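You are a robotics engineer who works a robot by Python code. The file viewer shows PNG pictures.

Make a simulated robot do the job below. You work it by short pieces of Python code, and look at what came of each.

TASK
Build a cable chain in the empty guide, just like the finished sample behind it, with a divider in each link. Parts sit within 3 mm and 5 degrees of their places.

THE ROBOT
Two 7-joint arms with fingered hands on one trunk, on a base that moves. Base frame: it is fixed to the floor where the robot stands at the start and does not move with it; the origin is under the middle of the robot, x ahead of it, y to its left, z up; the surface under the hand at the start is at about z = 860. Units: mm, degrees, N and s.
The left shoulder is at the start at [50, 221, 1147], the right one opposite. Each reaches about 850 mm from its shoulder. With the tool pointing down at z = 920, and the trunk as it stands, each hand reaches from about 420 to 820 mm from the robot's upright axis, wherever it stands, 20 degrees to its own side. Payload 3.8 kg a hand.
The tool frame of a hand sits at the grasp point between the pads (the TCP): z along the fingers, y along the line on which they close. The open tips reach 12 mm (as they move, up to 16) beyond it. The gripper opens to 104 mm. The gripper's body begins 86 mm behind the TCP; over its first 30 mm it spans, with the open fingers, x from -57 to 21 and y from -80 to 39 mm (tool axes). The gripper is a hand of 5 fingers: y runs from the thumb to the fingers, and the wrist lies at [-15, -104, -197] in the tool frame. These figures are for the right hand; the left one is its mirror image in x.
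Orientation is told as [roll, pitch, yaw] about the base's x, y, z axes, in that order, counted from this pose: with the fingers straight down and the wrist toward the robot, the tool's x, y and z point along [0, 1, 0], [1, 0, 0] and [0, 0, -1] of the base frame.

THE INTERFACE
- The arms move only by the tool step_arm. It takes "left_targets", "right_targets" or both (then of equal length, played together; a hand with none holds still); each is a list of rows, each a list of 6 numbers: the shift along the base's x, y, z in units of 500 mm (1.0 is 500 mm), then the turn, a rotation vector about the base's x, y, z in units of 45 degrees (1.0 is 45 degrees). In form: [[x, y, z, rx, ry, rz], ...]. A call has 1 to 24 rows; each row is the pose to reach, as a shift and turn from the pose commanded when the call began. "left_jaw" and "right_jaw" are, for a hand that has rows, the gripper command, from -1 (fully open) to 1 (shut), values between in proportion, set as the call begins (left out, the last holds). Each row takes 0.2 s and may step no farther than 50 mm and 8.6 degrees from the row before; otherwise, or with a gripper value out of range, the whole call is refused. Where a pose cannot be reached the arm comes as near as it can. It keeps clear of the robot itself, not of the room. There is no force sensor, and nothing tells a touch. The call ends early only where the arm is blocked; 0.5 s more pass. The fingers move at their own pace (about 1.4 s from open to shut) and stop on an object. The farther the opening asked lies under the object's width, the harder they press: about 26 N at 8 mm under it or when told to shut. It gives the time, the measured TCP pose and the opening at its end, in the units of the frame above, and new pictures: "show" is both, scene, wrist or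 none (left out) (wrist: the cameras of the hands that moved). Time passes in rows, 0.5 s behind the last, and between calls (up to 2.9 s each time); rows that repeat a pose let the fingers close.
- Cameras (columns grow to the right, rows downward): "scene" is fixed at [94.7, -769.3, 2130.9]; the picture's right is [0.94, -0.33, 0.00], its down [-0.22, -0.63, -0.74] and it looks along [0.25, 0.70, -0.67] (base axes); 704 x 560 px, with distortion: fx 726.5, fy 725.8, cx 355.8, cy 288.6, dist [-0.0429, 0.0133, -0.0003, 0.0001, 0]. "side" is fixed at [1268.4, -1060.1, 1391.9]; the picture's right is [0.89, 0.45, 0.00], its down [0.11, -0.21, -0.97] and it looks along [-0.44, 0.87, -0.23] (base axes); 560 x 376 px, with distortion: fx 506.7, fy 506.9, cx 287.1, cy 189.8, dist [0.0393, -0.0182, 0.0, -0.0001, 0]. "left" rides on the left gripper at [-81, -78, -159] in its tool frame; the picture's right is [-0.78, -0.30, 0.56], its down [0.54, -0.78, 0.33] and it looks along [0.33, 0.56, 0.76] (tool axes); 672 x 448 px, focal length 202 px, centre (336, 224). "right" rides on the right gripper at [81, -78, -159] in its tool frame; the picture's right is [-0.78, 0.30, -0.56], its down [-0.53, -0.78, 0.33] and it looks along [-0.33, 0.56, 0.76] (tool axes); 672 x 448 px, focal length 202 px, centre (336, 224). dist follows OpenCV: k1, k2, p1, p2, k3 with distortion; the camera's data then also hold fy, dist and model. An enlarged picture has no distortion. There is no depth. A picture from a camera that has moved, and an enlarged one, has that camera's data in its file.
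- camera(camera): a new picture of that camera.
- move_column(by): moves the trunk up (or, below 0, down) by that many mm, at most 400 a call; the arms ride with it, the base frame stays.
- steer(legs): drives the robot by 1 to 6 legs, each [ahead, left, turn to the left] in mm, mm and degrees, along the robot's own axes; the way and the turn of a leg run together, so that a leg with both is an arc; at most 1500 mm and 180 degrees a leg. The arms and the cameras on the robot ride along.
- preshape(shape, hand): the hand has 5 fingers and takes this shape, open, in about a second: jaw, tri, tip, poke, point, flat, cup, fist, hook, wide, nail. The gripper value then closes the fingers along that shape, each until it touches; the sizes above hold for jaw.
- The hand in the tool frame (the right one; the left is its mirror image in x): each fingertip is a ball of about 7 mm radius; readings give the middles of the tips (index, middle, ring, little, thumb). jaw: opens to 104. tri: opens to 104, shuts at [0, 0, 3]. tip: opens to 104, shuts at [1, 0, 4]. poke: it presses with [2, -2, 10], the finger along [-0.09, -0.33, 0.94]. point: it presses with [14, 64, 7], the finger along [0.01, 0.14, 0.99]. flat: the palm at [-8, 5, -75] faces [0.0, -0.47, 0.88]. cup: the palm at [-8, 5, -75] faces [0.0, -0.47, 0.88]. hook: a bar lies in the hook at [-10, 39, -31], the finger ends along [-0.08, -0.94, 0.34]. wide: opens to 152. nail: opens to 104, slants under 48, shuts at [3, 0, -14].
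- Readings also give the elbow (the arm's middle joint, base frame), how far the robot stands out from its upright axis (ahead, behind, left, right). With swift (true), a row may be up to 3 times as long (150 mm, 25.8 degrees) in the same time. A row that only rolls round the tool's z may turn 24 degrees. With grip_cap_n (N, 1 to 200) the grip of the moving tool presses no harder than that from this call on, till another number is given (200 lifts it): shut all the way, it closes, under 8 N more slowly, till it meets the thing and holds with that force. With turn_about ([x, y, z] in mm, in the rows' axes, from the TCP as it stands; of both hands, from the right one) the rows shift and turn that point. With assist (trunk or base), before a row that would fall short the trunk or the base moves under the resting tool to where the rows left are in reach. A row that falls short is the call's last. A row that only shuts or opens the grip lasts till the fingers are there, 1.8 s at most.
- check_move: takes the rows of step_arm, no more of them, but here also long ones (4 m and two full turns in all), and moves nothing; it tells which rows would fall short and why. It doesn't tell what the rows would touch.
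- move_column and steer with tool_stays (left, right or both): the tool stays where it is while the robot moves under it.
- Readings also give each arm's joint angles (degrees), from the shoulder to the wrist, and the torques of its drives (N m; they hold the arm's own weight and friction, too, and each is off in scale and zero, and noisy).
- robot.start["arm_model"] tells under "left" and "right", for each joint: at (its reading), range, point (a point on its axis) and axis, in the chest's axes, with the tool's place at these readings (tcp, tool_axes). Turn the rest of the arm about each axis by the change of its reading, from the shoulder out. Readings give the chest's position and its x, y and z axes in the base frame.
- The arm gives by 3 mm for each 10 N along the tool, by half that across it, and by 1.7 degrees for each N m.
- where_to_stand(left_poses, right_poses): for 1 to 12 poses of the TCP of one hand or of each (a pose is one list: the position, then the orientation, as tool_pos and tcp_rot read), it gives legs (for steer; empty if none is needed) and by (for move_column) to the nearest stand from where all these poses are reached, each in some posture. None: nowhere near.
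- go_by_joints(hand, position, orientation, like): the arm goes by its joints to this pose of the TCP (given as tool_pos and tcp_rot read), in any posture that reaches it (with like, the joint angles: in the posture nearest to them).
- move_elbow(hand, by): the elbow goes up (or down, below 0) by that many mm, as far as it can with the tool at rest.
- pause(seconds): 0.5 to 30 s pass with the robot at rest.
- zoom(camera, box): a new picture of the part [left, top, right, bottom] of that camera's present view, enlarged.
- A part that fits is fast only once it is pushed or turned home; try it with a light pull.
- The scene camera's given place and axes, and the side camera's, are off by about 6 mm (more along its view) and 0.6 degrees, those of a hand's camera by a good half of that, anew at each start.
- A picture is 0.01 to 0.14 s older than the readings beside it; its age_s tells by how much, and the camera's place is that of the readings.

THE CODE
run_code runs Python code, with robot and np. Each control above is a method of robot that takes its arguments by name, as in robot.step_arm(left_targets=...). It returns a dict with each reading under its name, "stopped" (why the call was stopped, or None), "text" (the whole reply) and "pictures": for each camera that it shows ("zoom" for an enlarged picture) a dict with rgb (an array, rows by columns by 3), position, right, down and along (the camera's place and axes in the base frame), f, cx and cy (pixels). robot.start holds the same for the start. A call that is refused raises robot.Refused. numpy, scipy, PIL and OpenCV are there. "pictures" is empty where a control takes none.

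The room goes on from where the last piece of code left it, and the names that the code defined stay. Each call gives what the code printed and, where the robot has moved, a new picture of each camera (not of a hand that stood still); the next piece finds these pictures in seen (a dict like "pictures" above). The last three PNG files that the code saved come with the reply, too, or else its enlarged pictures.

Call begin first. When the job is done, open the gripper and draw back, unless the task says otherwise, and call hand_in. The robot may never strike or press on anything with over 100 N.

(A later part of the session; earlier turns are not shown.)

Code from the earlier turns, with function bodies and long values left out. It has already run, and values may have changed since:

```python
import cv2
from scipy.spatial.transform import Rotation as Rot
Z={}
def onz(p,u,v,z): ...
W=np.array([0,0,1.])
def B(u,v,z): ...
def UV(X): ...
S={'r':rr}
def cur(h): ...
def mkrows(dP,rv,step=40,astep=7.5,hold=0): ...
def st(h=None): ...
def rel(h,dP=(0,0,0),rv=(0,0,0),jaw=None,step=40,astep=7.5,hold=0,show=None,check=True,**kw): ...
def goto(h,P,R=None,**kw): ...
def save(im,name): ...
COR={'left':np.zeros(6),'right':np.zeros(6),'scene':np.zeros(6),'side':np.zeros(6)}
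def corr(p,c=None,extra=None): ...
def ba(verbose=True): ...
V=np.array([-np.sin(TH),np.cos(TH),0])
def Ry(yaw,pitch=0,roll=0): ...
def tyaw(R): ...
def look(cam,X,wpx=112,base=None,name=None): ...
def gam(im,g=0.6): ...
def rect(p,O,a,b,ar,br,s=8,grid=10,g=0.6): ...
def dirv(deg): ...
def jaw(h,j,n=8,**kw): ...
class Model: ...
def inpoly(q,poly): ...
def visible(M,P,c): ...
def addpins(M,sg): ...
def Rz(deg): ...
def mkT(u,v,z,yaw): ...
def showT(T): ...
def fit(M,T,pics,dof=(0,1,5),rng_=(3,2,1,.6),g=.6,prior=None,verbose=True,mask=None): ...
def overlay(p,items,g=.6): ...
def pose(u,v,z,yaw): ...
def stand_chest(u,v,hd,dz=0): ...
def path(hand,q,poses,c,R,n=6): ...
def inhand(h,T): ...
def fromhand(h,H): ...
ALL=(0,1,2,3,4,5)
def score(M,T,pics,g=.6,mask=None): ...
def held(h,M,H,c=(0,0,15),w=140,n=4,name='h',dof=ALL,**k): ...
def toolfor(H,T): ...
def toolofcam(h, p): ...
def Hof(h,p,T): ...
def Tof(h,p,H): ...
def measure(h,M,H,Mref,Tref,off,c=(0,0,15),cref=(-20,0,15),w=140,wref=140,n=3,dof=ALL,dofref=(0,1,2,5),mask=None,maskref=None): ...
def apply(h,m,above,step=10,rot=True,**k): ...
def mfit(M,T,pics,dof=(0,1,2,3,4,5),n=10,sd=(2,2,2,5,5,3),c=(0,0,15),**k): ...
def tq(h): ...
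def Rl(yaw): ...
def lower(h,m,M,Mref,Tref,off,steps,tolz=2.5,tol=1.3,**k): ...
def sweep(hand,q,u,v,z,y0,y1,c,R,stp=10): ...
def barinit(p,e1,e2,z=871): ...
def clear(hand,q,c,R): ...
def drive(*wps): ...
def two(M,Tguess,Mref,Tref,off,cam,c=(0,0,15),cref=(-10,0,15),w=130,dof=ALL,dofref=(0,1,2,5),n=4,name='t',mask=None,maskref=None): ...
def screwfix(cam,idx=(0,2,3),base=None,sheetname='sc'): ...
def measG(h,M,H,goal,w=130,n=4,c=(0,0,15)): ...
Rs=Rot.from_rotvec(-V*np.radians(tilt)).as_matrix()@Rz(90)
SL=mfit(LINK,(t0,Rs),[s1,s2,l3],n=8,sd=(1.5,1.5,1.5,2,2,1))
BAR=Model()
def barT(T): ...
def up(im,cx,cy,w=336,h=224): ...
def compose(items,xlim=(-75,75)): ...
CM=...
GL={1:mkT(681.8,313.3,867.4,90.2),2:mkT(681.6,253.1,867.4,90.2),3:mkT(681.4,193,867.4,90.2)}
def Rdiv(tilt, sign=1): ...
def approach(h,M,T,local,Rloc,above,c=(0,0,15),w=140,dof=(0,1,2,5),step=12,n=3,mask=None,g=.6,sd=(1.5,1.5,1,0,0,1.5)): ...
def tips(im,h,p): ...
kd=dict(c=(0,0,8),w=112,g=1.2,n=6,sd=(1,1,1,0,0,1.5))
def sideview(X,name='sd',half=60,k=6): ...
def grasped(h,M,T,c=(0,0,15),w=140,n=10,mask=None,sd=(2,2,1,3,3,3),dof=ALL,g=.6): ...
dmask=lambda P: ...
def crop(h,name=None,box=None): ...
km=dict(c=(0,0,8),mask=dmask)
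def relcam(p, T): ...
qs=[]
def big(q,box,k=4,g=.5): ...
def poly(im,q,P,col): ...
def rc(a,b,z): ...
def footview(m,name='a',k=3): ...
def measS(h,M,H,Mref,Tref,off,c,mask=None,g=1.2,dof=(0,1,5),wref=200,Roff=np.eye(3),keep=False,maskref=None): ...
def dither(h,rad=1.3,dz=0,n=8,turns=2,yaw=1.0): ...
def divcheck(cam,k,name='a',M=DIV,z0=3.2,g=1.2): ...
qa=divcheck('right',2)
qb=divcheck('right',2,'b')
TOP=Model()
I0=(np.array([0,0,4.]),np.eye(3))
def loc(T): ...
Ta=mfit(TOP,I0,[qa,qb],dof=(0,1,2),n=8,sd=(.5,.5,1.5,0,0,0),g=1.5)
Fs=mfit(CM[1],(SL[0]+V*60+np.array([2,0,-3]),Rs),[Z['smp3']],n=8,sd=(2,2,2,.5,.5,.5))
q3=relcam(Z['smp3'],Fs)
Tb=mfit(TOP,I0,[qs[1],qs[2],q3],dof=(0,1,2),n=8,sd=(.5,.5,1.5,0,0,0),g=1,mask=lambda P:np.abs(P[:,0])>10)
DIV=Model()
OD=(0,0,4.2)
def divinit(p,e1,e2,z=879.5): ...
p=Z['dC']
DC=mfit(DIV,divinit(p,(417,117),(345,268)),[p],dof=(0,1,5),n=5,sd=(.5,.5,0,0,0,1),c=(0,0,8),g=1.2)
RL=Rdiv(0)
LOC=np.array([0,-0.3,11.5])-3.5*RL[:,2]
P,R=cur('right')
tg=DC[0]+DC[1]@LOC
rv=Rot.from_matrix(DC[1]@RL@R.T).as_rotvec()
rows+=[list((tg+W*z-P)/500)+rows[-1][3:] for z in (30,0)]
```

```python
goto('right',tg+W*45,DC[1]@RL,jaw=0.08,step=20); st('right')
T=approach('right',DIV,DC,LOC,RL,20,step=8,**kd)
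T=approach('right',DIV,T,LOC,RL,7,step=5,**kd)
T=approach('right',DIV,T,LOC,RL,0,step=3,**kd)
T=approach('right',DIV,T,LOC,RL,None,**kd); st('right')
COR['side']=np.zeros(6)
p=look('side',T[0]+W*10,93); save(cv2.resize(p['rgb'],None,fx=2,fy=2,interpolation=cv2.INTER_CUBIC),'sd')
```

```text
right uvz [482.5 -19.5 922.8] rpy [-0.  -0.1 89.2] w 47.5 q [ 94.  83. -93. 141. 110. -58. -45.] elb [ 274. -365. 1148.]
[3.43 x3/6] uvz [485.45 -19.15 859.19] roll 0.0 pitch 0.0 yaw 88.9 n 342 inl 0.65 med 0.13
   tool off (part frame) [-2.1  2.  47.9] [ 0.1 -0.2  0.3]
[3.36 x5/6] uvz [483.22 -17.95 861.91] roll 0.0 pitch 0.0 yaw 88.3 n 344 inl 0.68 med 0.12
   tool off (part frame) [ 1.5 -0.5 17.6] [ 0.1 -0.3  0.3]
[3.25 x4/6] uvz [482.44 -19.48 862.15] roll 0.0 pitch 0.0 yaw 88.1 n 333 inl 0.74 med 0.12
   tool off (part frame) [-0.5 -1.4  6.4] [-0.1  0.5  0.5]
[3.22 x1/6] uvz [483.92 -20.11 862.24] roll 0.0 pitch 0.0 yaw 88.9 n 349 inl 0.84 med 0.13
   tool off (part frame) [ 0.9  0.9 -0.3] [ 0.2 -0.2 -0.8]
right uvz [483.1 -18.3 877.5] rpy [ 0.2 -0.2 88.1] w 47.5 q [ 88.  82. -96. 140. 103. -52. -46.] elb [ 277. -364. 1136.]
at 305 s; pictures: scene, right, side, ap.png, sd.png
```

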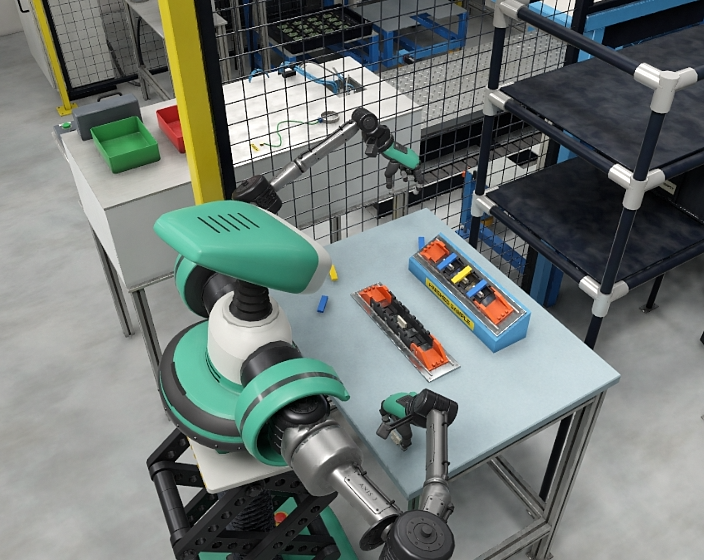

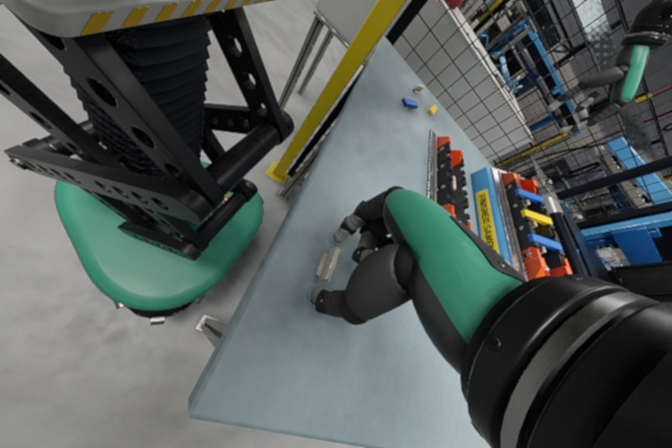

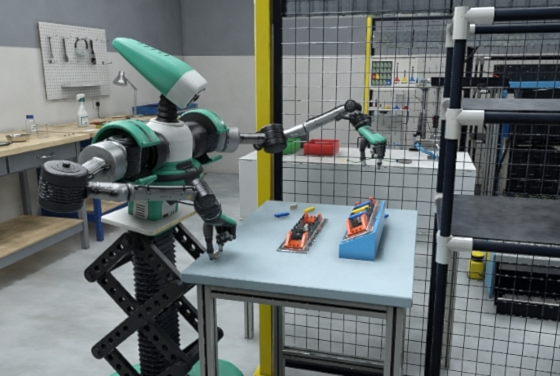

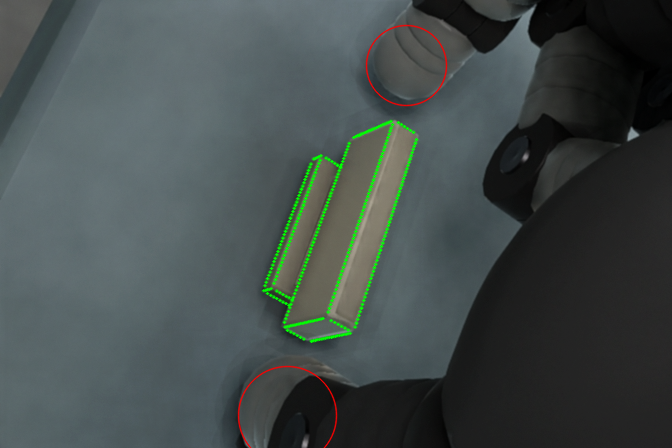

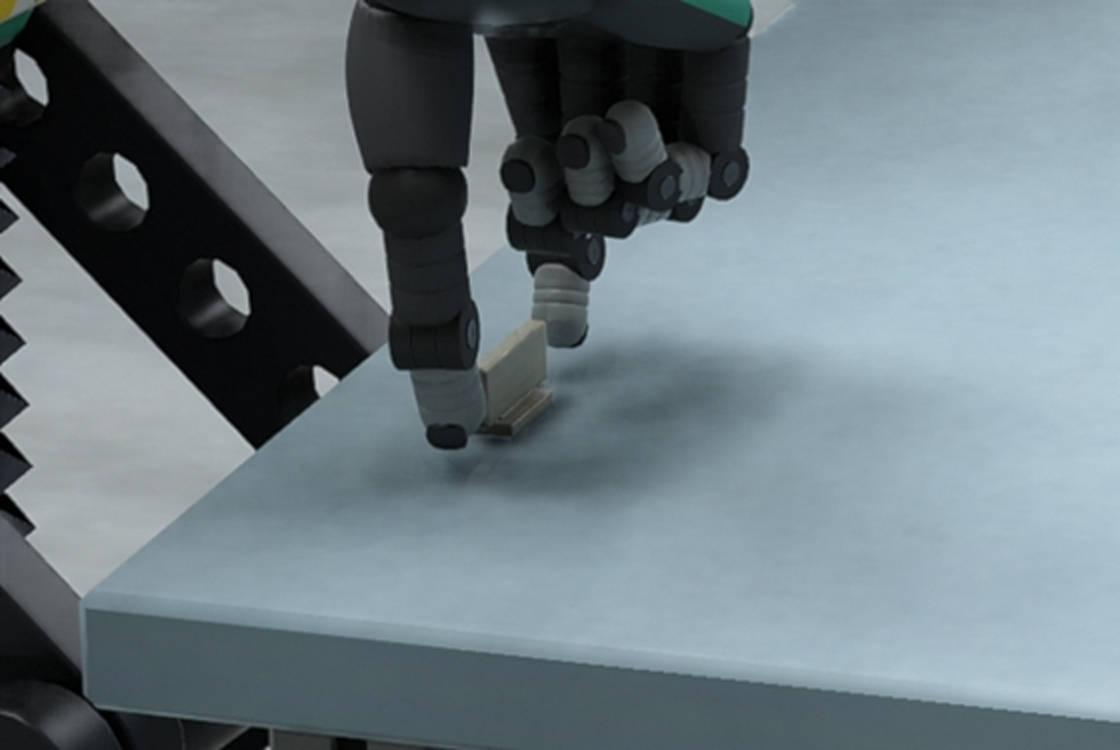

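```python
r=jaw('right',0.6,8,grip_cap_n=6); print(r['right_gripper_width'],r['right_fingertips'])
Hd=grasped('right',DIV,T,c=(0,0,8),w=112,g=1.2,sd=(1,1,0,0,0,2),dof=(0,1,5),mask=dmask,n=6)
rel('right',[0,0,10],step=5); rel('right',W*60,step=15)
c1=crop('right'); print(S['r']['right_gripper_width'])
save(overlay(c1,[(DIV,Tof('right',c1,Hd))],1),'a')
P,R=toolfor(Hd,(GL[3][0]+W*4.2,GL[3][1]))
goto('right',P+W*60,R,step=25); goto('right',P+W*36,R,step=10); st('right')
m=measS('right',DIV,Hd,CM[3],GL[3],OD,**km)
```

```text
31.2 [[-0.8, 21.9, 3.9], [-9.1, -1.4, -58.8], [-25.3, -5.1, -65.2], [-37.4, -5.5, -71.8], [-0.2, -22.9, 3.8]]
[2.89 x4/6] uvz [484.46 -18.33 862.24] roll 0.0 pitch 0.0 yaw 89.2 n 252 inl 0.74 med 0.14
H [-0.9  0.7 14.7]
31.1
right uvz [679.  192.8 922.5] rpy [-0.2 -0.4 89.2] w 30.7 q [ 92.  22. -89.  90. 105. -57. -34.] elb [ 511. -187. 1128.]
[3.39 x5/5] uvz [680.49 192.52 907.43] roll -0.4 pitch -0.3 yaw 89.7 n 253 inl 0.90 med 0.11
[2.67 x1/3] uvz [682.15 194.05 867.56] roll 0.0 pitch 0.0 yaw 89.7 n 1508 inl 0.62 med 0.18
uvz [682.09 194.1  867.56] roll 0.0 pitch 0.0 yaw 89.7 n 696 inl 0.83 med 0.11
H [-1.1 -0.  14.7] slip [-0.2 -0.8 -0. ] [ 0.  -0.   0.7] | to go uvz [  1.61   1.59 -35.67] rot [-0.3  0.4 -0.1]
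at 313 s; pictures: scene, right, side, ap.png, a.png, m.png
```

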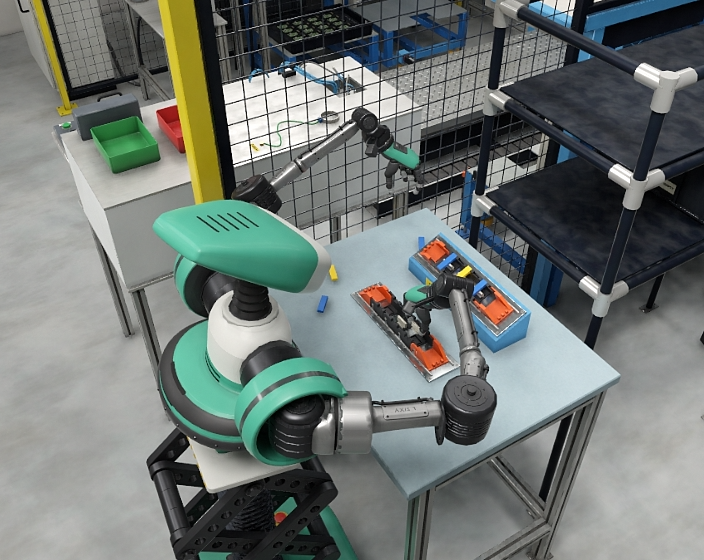

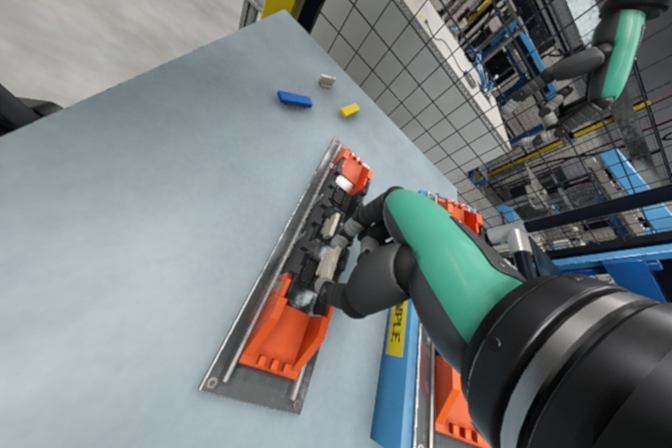

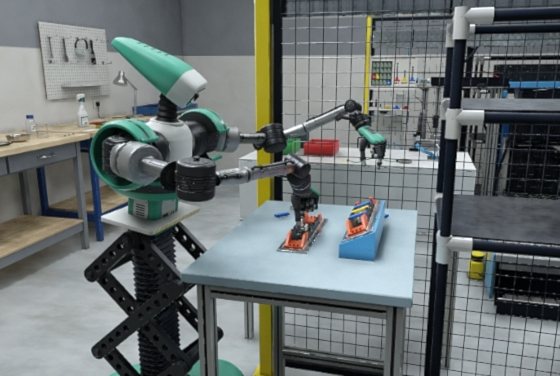

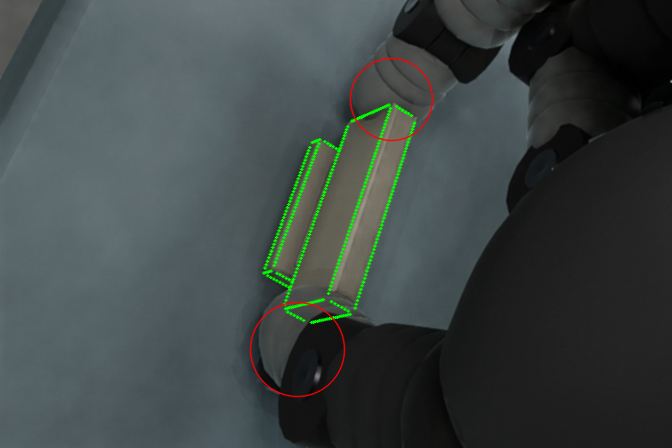

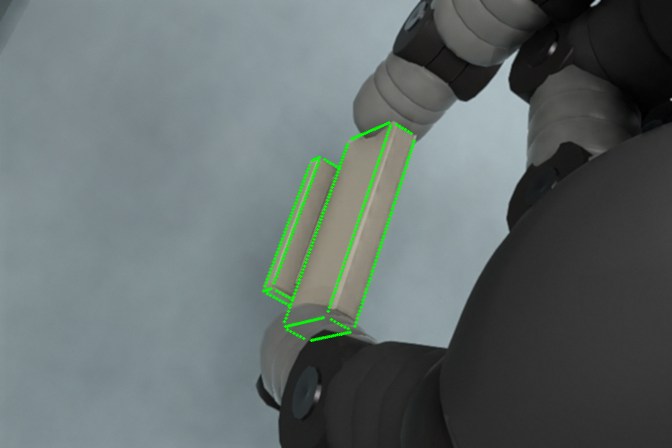

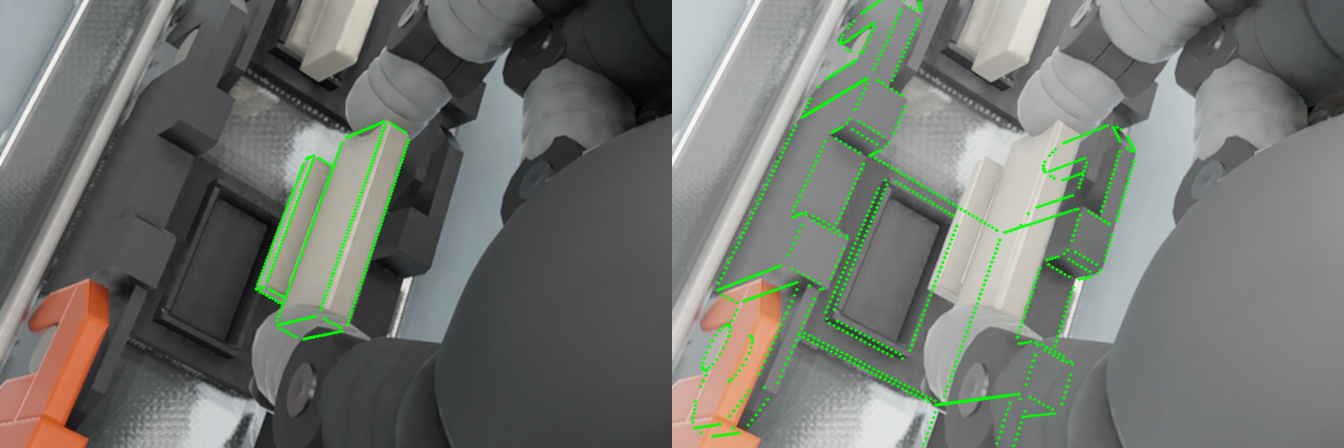

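```python
Hd=m['H']
for ab in (18,9,4.5):
    m['rv']=m['rv']*.6; apply('right',m,ab,step=5); m=measS('right',DIV,Hd,CM[3],GL[3],OD,**km)
footview(m,'a')
```

```text
[3.03 x5/5] uvz [682.24 194.55 889.3 ] roll 0.0 pitch 0.0 yaw 90.3 n 253 inl 0.95 med 0.11
[2.59 x3/3] uvz [681.72 194.18 868.37] roll 0.0 pitch 0.0 yaw 89.6 n 1448 inl 0.61 med 0.17
uvz [681.65 194.42 868.37] roll -0.0 pitch -0.0 yaw 89.6 n 624 inl 0.79 med 0.10
H [-1.1 -0.  14.7] slip [ 0.1  0.  -0. ] [ 0.   0.  -0.7] | to go uvz [ -0.59  -0.13 -16.73] rot [ 0.  -0.  -0.7]
[3.22 x5/5] uvz [682.32 195.24 884.21] roll -0.0 pitch -0.0 yaw 90.1 n 252 inl 0.98 med 0.12
[2.18 x1/3] uvz [682.23 194.37 867.83] roll 0.0 pitch 0.0 yaw 90.3 n 1302 inl 0.54 med 0.22
uvz [682.51 194.47 867.83] roll 0.0 pitch 0.0 yaw 90.3 n 509 inl 0.69 med 0.14
H [-1.   0.  14.7] slip [0.1 0.1 0. ] [ 0.   0.  -0.9] | to go uvz [  0.19  -0.77 -12.18] rot [-0.   0.   0.1]
[2.93 x4/5] uvz [681.32 193.52 875.98] roll -0.0 pitch -0.1 yaw 90.0 n 251 inl 0.81 med 0.12
[2.27 x1/3] uvz [681.74 193.01 869.15] roll 0.0 pitch 0.0 yaw 89.6 n 1288 inl 0.66 med 0.16
uvz [681.75 193.26 869.15] roll -0.0 pitch 0.0 yaw 89.6 n 453 inl 0.86 med 0.11
H [-1.  -0.  14.7] slip [0.1 0.  0. ] [ 0.   0.  -0.8] | to go uvz [ 0.44 -0.26 -2.63] rot [-0.1  0.  -0.4]
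at 315 s; pictures: scene, right, side, m.png, a.png
```

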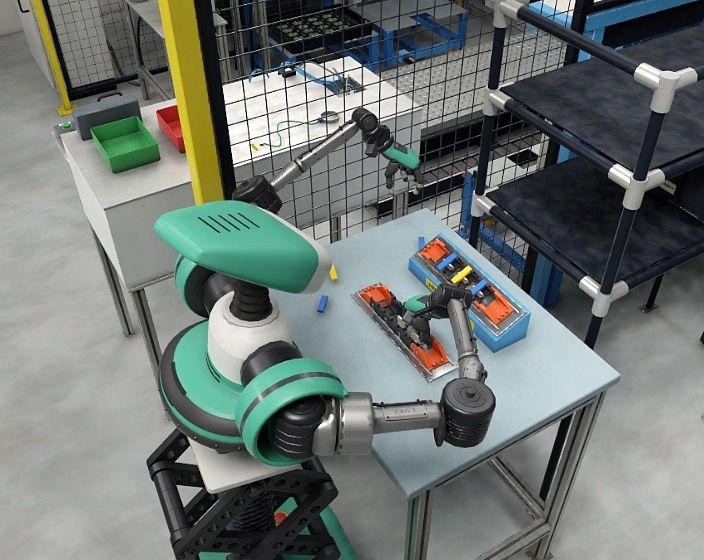

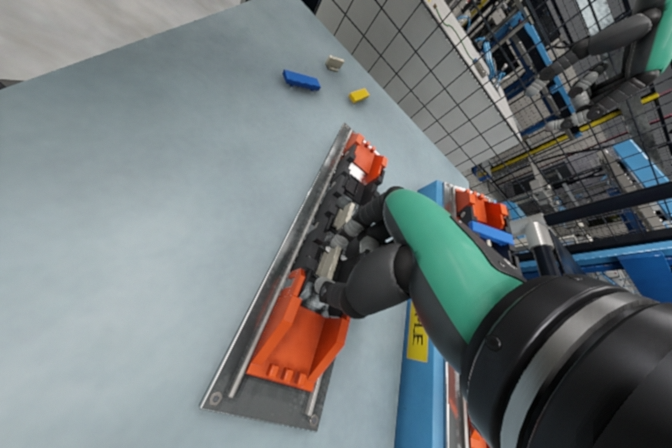

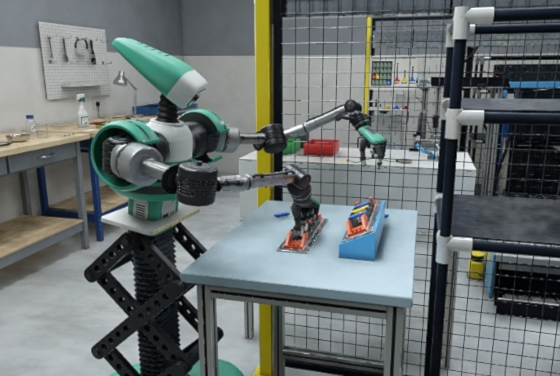

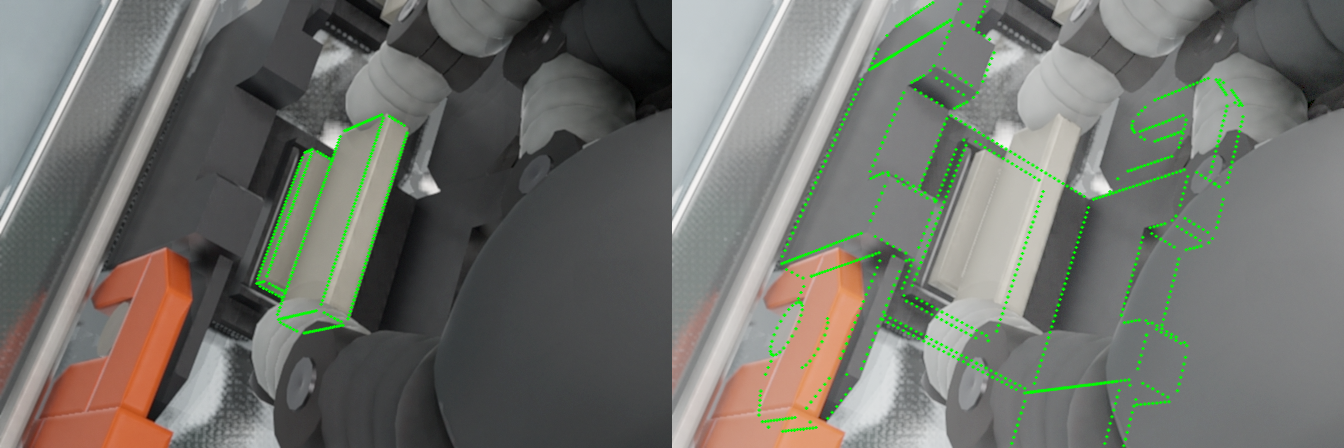

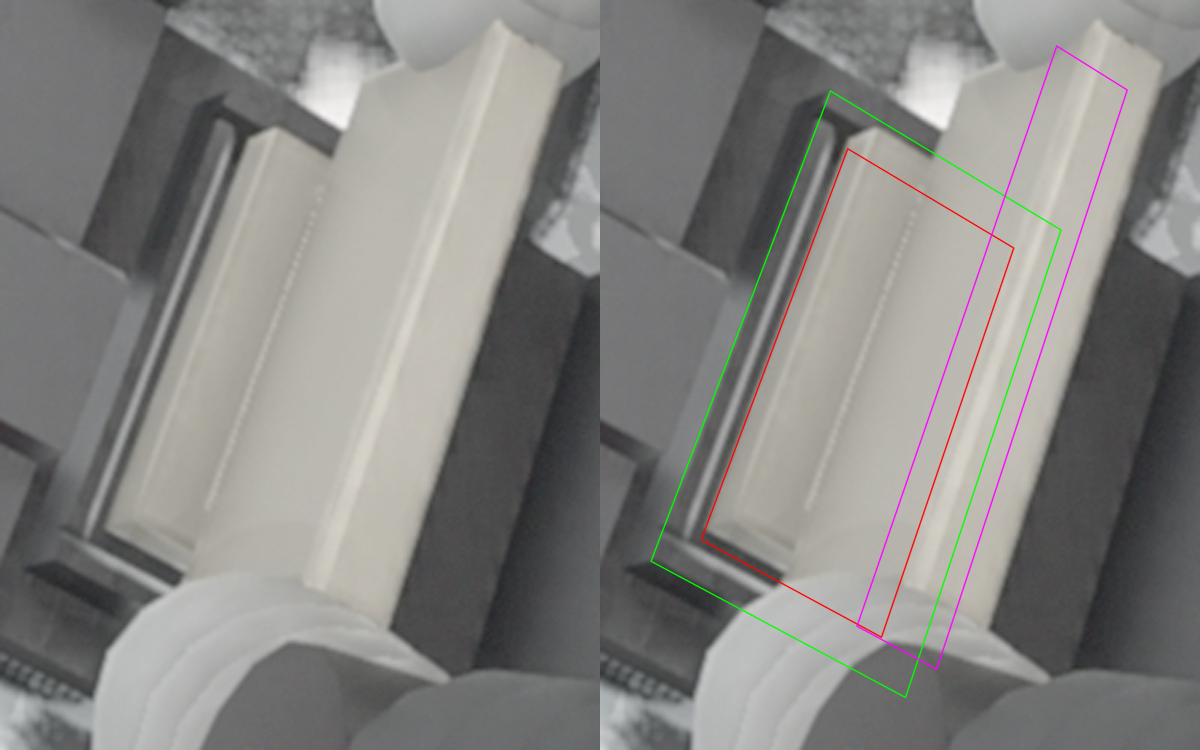

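```python
rel('right',[0,0,-2],step=1)
dither('right',0.9,-3.5)
m=measS('right',DIV,Hd,CM[3],GL[3],OD,**km); print(tq('right')); footview(m,'a')
```

```text
[3.36 x5/5] uvz [681.07 193.34 871.48] roll 0.1 pitch -0.2 yaw 90.1 n 252 inl 0.66 med 0.17
[2.28 x3/3] uvz [681.18 192.77 867.72] roll 0.0 pitch 0.0 yaw 89.8 n 1277 inl 0.71 med 0.17
uvz [681.27 193.   867.72] roll 0.0 pitch 0.0 yaw 89.8 n 468 inl 0.83 med 0.11
H [-1.5  0.9 14.7] slip [-0.3  0.9  0. ] [ 0.   0.  -1.1] | to go uvz [ 0.2  -0.34  0.44] rot [-0.2 -0.1 -0.4]
[13.9 -2.2  7.5  0.1  0.1  0.3  0.1]
at 320 s; pictures: scene, right, side, m.png, a.png
```

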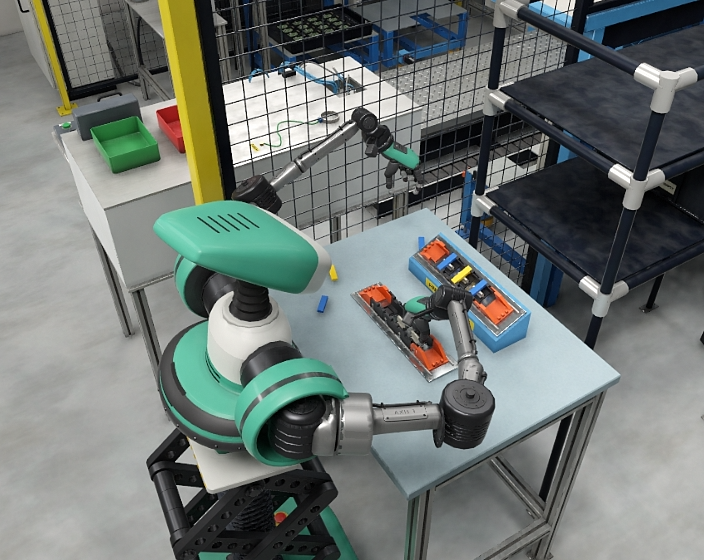

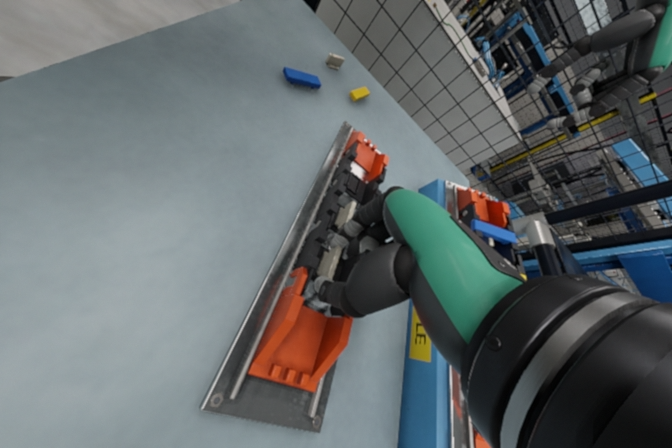

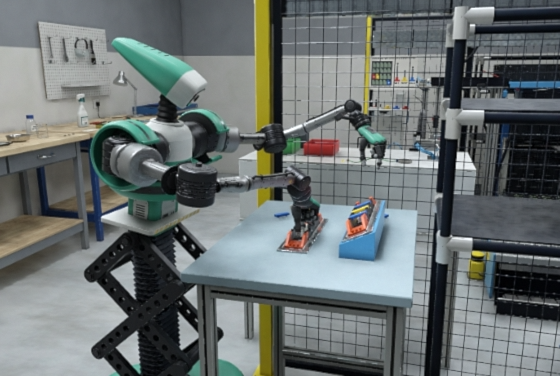

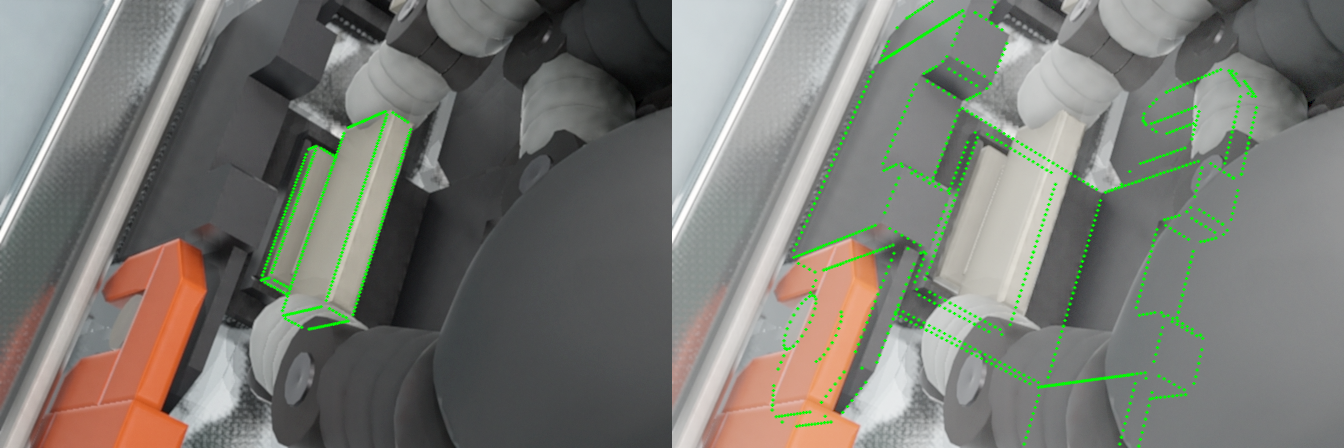

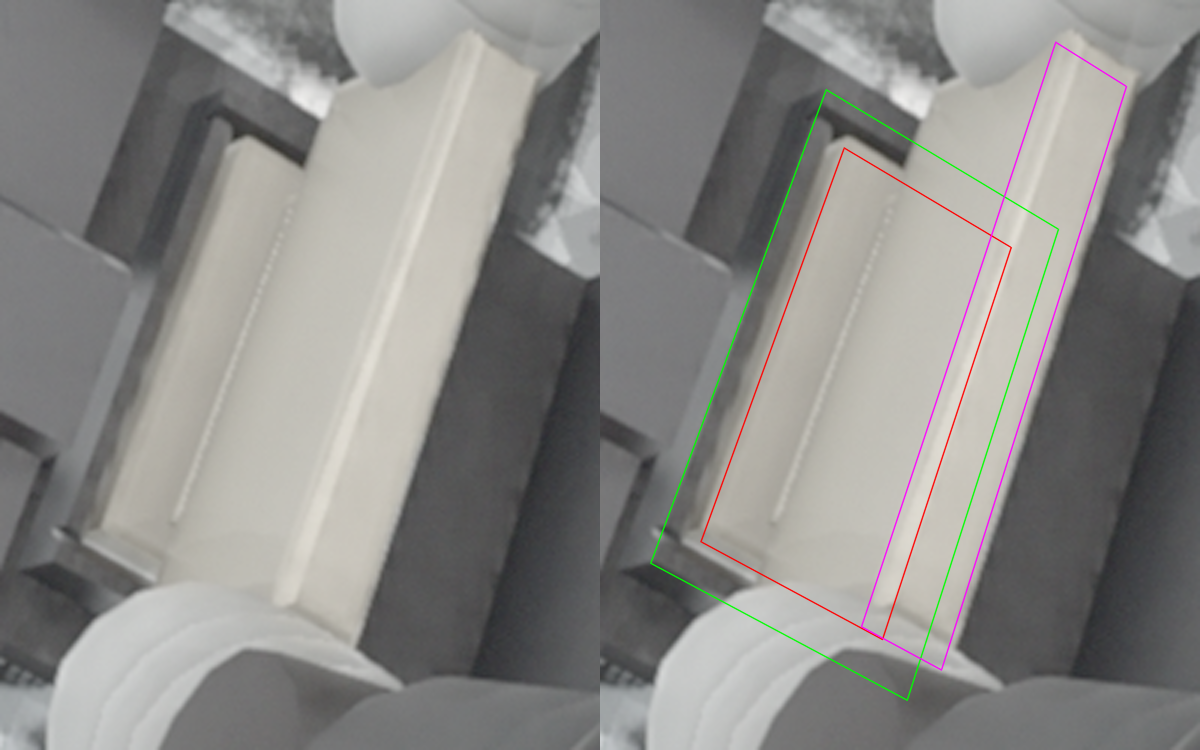

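```python
rel('right',[0,0,1.5],step=1.5)
jaw('right',0.22,4); print(S['r']['right_gripper_width'])
rel('right',[0,0,45],step=8)
qa=divcheck('right',3)
goto('right',B(740,190,990),Ry(60)); qb=divcheck('right',3,'b')
Ta=mfit(TOP,I0,[qa,qb],dof=ALL,n=6,sd=(.5,.5,1.5,0,0,0),g=1.5); print(loc(Ta))
```

```text
39.3
[2.83 x3/3] uvz [682.61 194.01 866.87] roll 0.0 pitch 0.0 yaw 89.9 n 1624 inl 0.67 med 0.16
uvz [682.38 193.82 867.43] roll 0.2 pitch 0.4 yaw 89.9 n 707 inl 0.86 med 0.07
[3.14 x3/3] uvz [681.4  192.68 868.81] roll 0.0 pitch 0.0 yaw 89.7 n 1596 inl 0.64 med 0.17
uvz [681.42 192.74 868.86] roll 0.0 pitch -0.0 yaw 89.9 n 761 inl 0.91 med 0.09
[3.61 x6/6] uvz [0.18 0.63 4.2 ] roll 1.5 pitch 0.6 yaw -12.4 n 512 inl 0.85 med 0.09
[0.05 0.66 4.2 ] [ 1.5  0.6 -0.8]
at 326 s; pictures: scene, right, side, a.png, b.png
```

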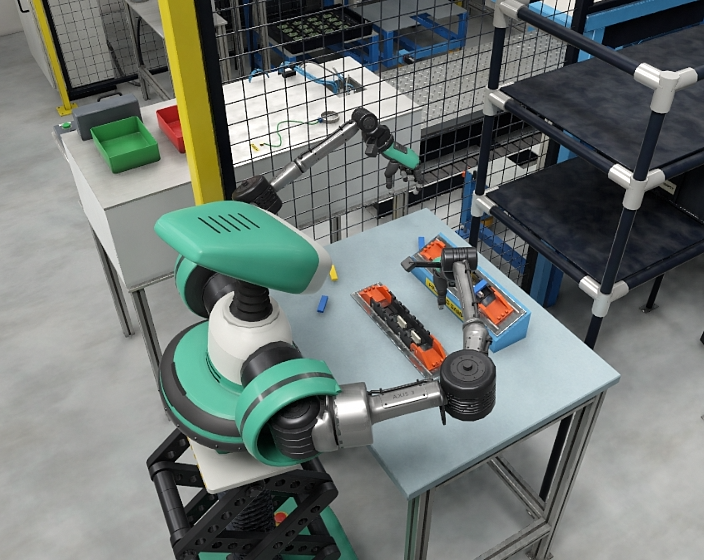

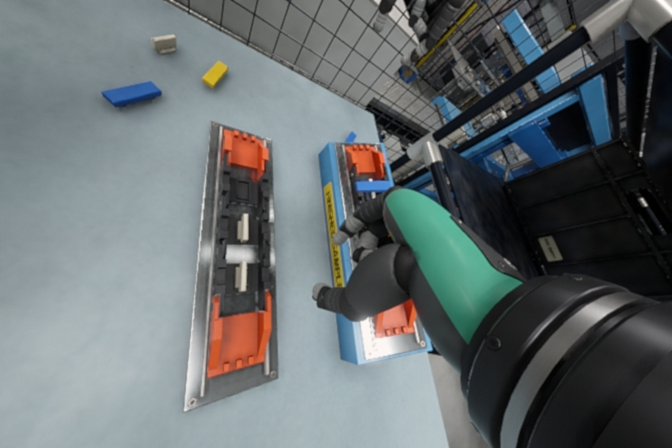

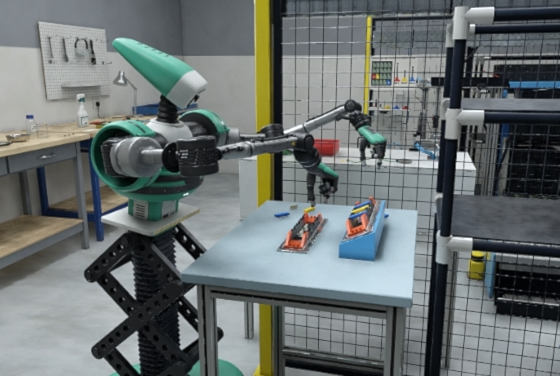

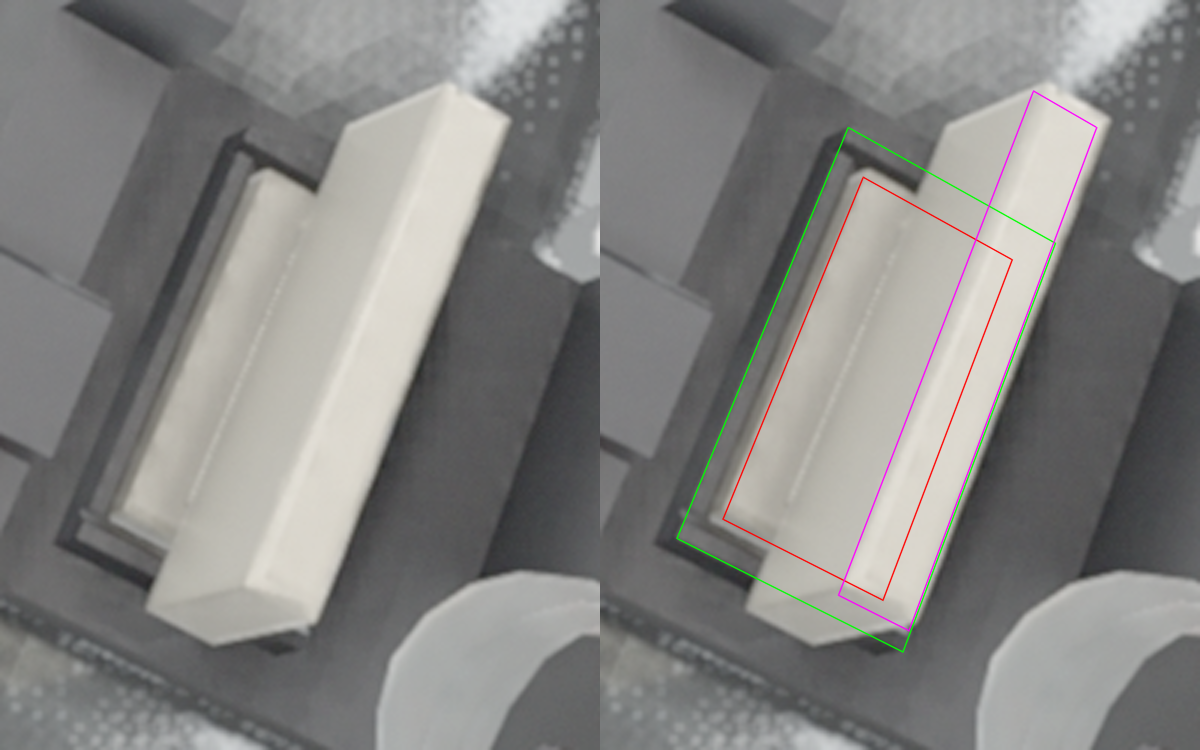

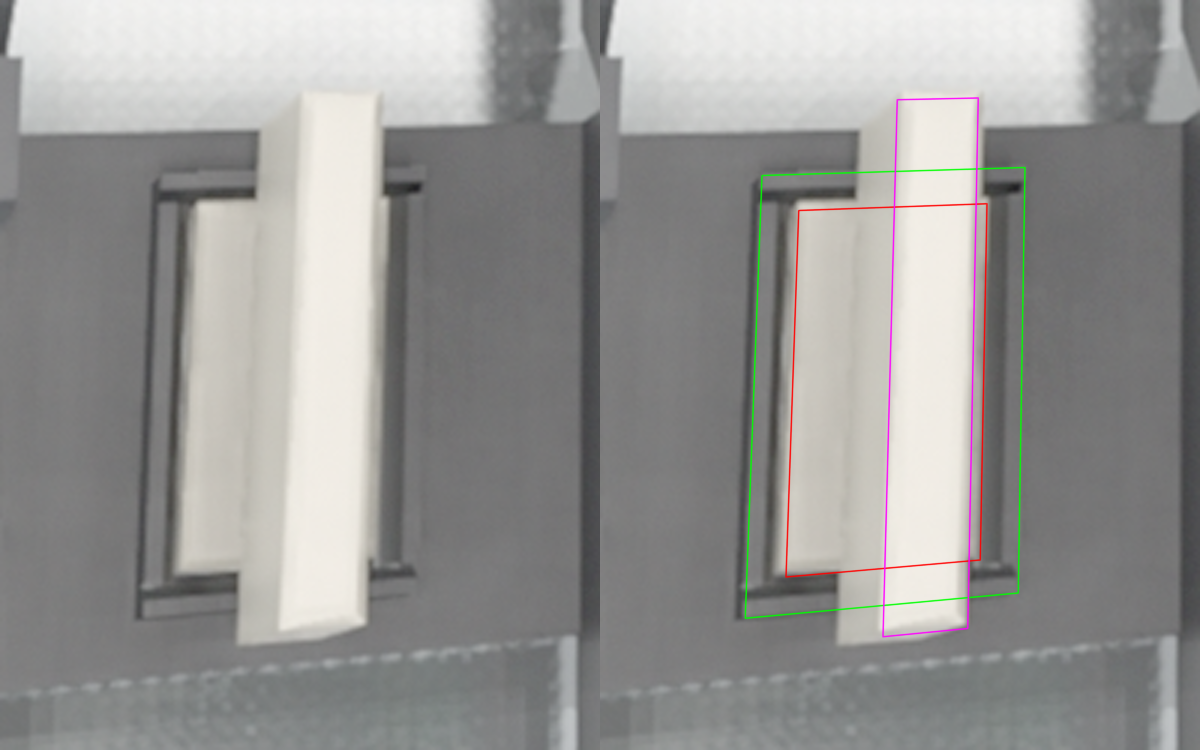

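```python
goto('right',B(660,-100,1030),Ry(40))
B2=mkT(912.5,492,864.8,-33.5)
RB=Rl(0); LB=np.array([0,7,8.0])
goto('left',B2[0]+B2[1]@LB+W*120,B2[1]@RB,jaw=0.38,step=25); st('left')
goto('left',B2[0]+B2[1]@LB+W*60,B2[1]@RB,step=15); st('left')
kb=dict(c=(0,0,4),w=112,g=.8,n=5,sd=(1,1,0,0,0,1.5),dof=(0,1,5))
T=approach('left',BAR,B2,LB,RB,25,step=8,**kb)
T=approach('left',BAR,T,LB,RB,None,**kb); st('left')
T4=mfit(BAR,T,[Z['ap']],dof=(0,1,2,5),n=4,c=(0,0,4),g=.8,sd=(1,1,1,0,0,1))
```

```text
left uvz [916.6 499.5 994.3] rpy [ -0.1   0.1 -33.4] w 30.7 q [ 82.  47. -46.  49.  80. -75. -33.] elb [ 518.  542. 1114.]
left uvz [915.3 496.5 931. ] rpy [  0.   -0.4 -33.5] w 31.0 q [ 73.  48. -44.  51.  81. -68. -35.] elb [ 510.  547. 1087.]
[3.72 x4/5] uvz [911.79 491.53 864.8 ] roll 0.0 pitch 0.0 yaw -33.3 n 271 inl 0.92 med 0.09
   tool off (part frame) [ 1.1 -0.6 58.3] [ 0.  -0.3 -0. ]
[3.37 x5/5] uvz [911.5  491.98 864.8 ] roll 0.0 pitch 0.0 yaw -33.3 n 251 inl 0.86 med 0.08
   tool off (part frame) [ 0.6 -0.7 25.3] [-0.1 -0.  -0. ]
left uvz [914.4 495.8 897.6] rpy [ -0.1   0.1 -33.5] w 31.0 q [ 70.  46. -44.  49.  81. -66. -37.] elb [ 507.  541. 1077.]
[3.36 x3/4] uvz [912.07 492.01 863.74] roll 0.0 pitch 0.0 yaw -33.4 n 250 inl 0.87 med 0.07
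at 332 s; pictures: scene, right, left, side, ap.png
```

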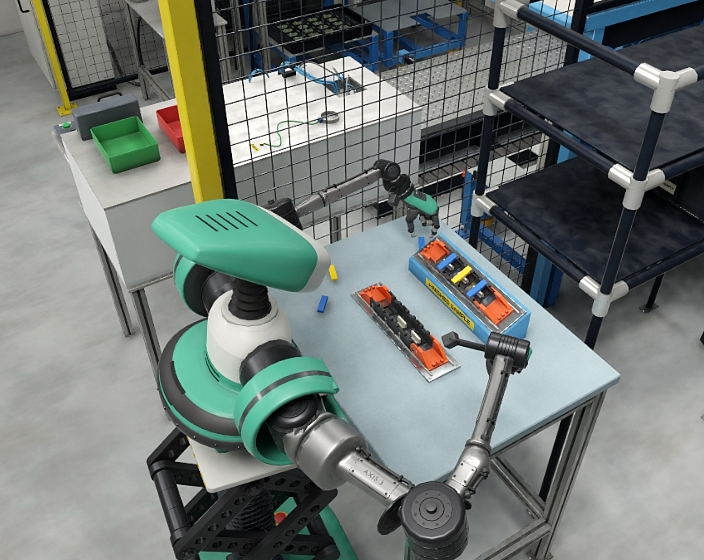

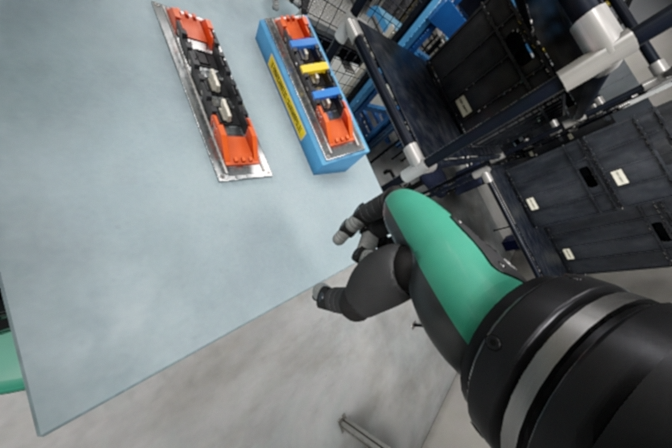

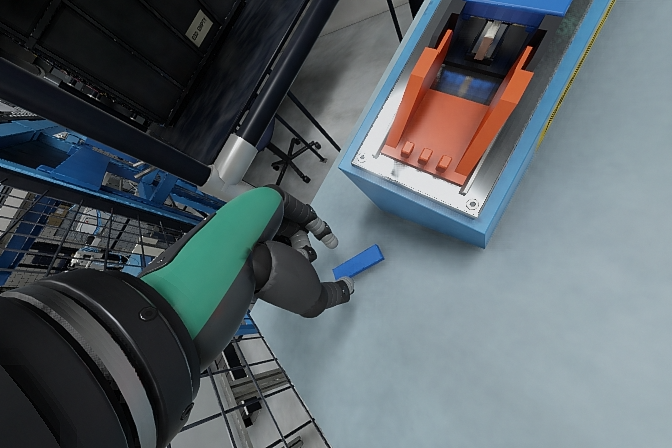

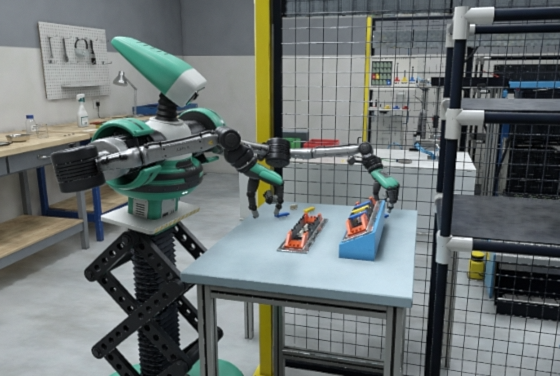

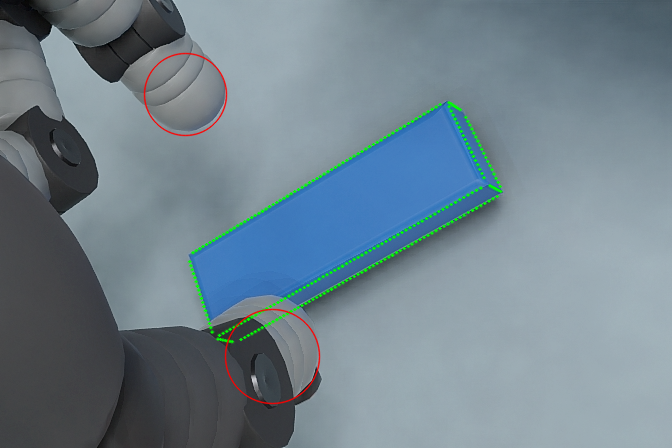

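```python
T=(T[0]-W*0.5,T[1])
T=approach('left',BAR,T,LB,RB,7,step=6,**kb)
T=approach('left',BAR,T,LB,RB,0,step=2.5,**kb)
T=approach('left',BAR,T,LB,RB,None,**kb); st('left'); print(tq('left'))
T4=mfit(BAR,T,[Z['ap']],dof=(0,1,2,5),n=4,c=(0,0,4),g=.8,sd=(1,1,1,0,0,1))
```

```text
[3.37 x5/5] uvz [911.76 491.97 864.3 ] roll 0.0 pitch 0.0 yaw -33.4 n 250 inl 0.87 med 0.07
   tool off (part frame) [ 0.3 -0.9 25.8] [-0.1 -0.   0. ]
[3.80 x5/5] uvz [911.65 491.84 864.3 ] roll 0.0 pitch 0.0 yaw -33.3 n 279 inl 0.92 med 0.11
   tool off (part frame) [-0.5  0.3  5.6] [-0.   0.1 -0.1]
[3.74 x5/5] uvz [911.49 492.11 864.3 ] roll 0.0 pitch 0.0 yaw -33.3 n 279 inl 0.91 med 0.06
   tool off (part frame) [-0.9 -0.1  1.2] [-0.   0.2  0. ]
left uvz [914.6 498.  871.6] rpy [ -0.1   0.2 -33.5] w 31.0 q [ 68.  45. -44.  47.  81. -63. -39.] elb [ 505.  537. 1069.]
[16.2  4.5  4.8  2.7  0.5  0.7 -0.2]
[3.75 x4/4] uvz [911.49 492.11 864.29] roll 0.0 pitch 0.0 yaw -33.3 n 279 inl 0.90 med 0.05
at 334 s; pictures: scene, left, side, ap.png
```

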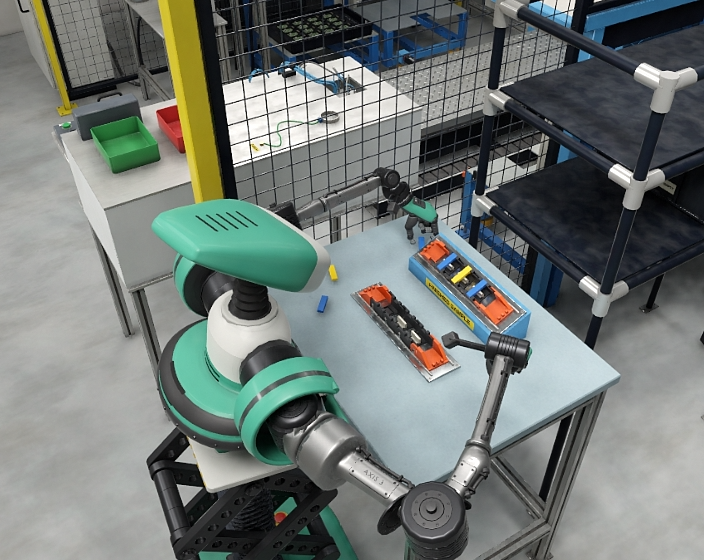

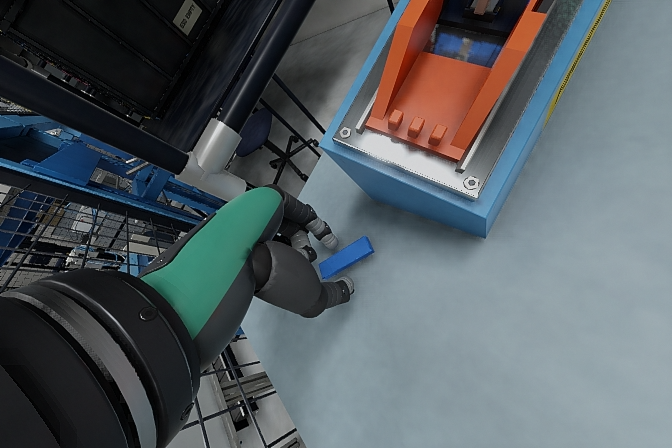

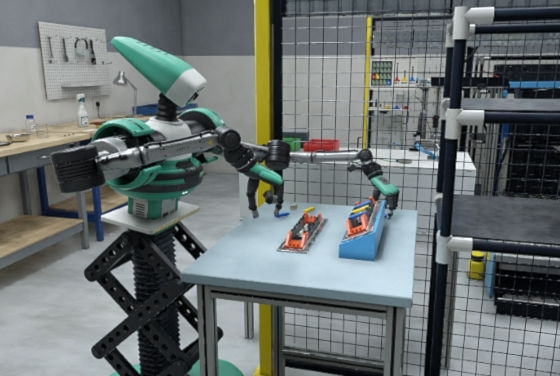

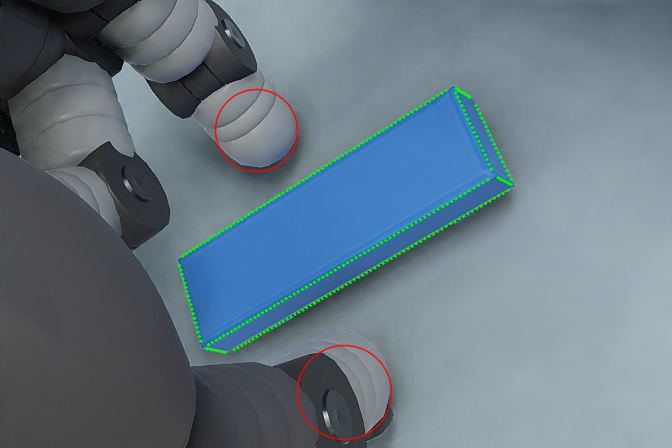

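```python
rel('left',[0,0,-2.2],hold=1)
T=approach('left',BAR,T,LB,RB,None,**kb); print(tq('left'))
r=jaw('left',0.95,8,grip_cap_n=8); print(r['left_gripper_width'],r['left_fingertips'])
Hb=grasped('left',BAR,T,c=(0,0,4),w=112,g=.8,sd=(1,1,0,0,0,2),dof=(0,1,5),n=5)
rel('left',[0,0,8],step=4); rel('left',[0,0,25],step=8)
c1=crop('left'); print(S['r']['left_gripper_width'])
save(overlay(c1,[(BAR,Tof('left',c1,Hb))],.8),'a')
H6=grasped('left',BAR,Tof('left',c1,Hb),c=(0,0,4),w=112,g=.8,sd=(.5,.5,.5,2,2,2),n=6)
```

```text
[3.73 x5/5] uvz [911.9 491.2 864.3] roll 0.0 pitch 0.0 yaw -33.4 n 279 inl 0.88 med 0.05
   tool off (part frame) [-0.7 -0.2  1.4] [-0.1  0.1  0. ]
[14.9  4.9  4.2  2.4  0.3  0.5 -0.1]
12.6 [[-1.1, 11.1, 4.0], [8.4, -3.3, -59.7], [25.7, -4.5, -66.4], [37.2, -5.9, -70.5], [0.7, -15.1, 2.9]]
[3.01 x5/5] uvz [911.53 491.21 864.3 ] roll 0.0 pitch 0.0 yaw -35.7 n 226 inl 0.88 med 0.05
H [-6.6 -0.   9.2]
12.5
[3.04 x6/6] uvz [913.3  492.39 893.24] roll 1.6 pitch 1.4 yaw -35.3 n 226 inl 0.87 med 0.08
H [-6.4  0.2  9.6]
at 340 s; pictures: scene, left, side, a.png, ap.png
```

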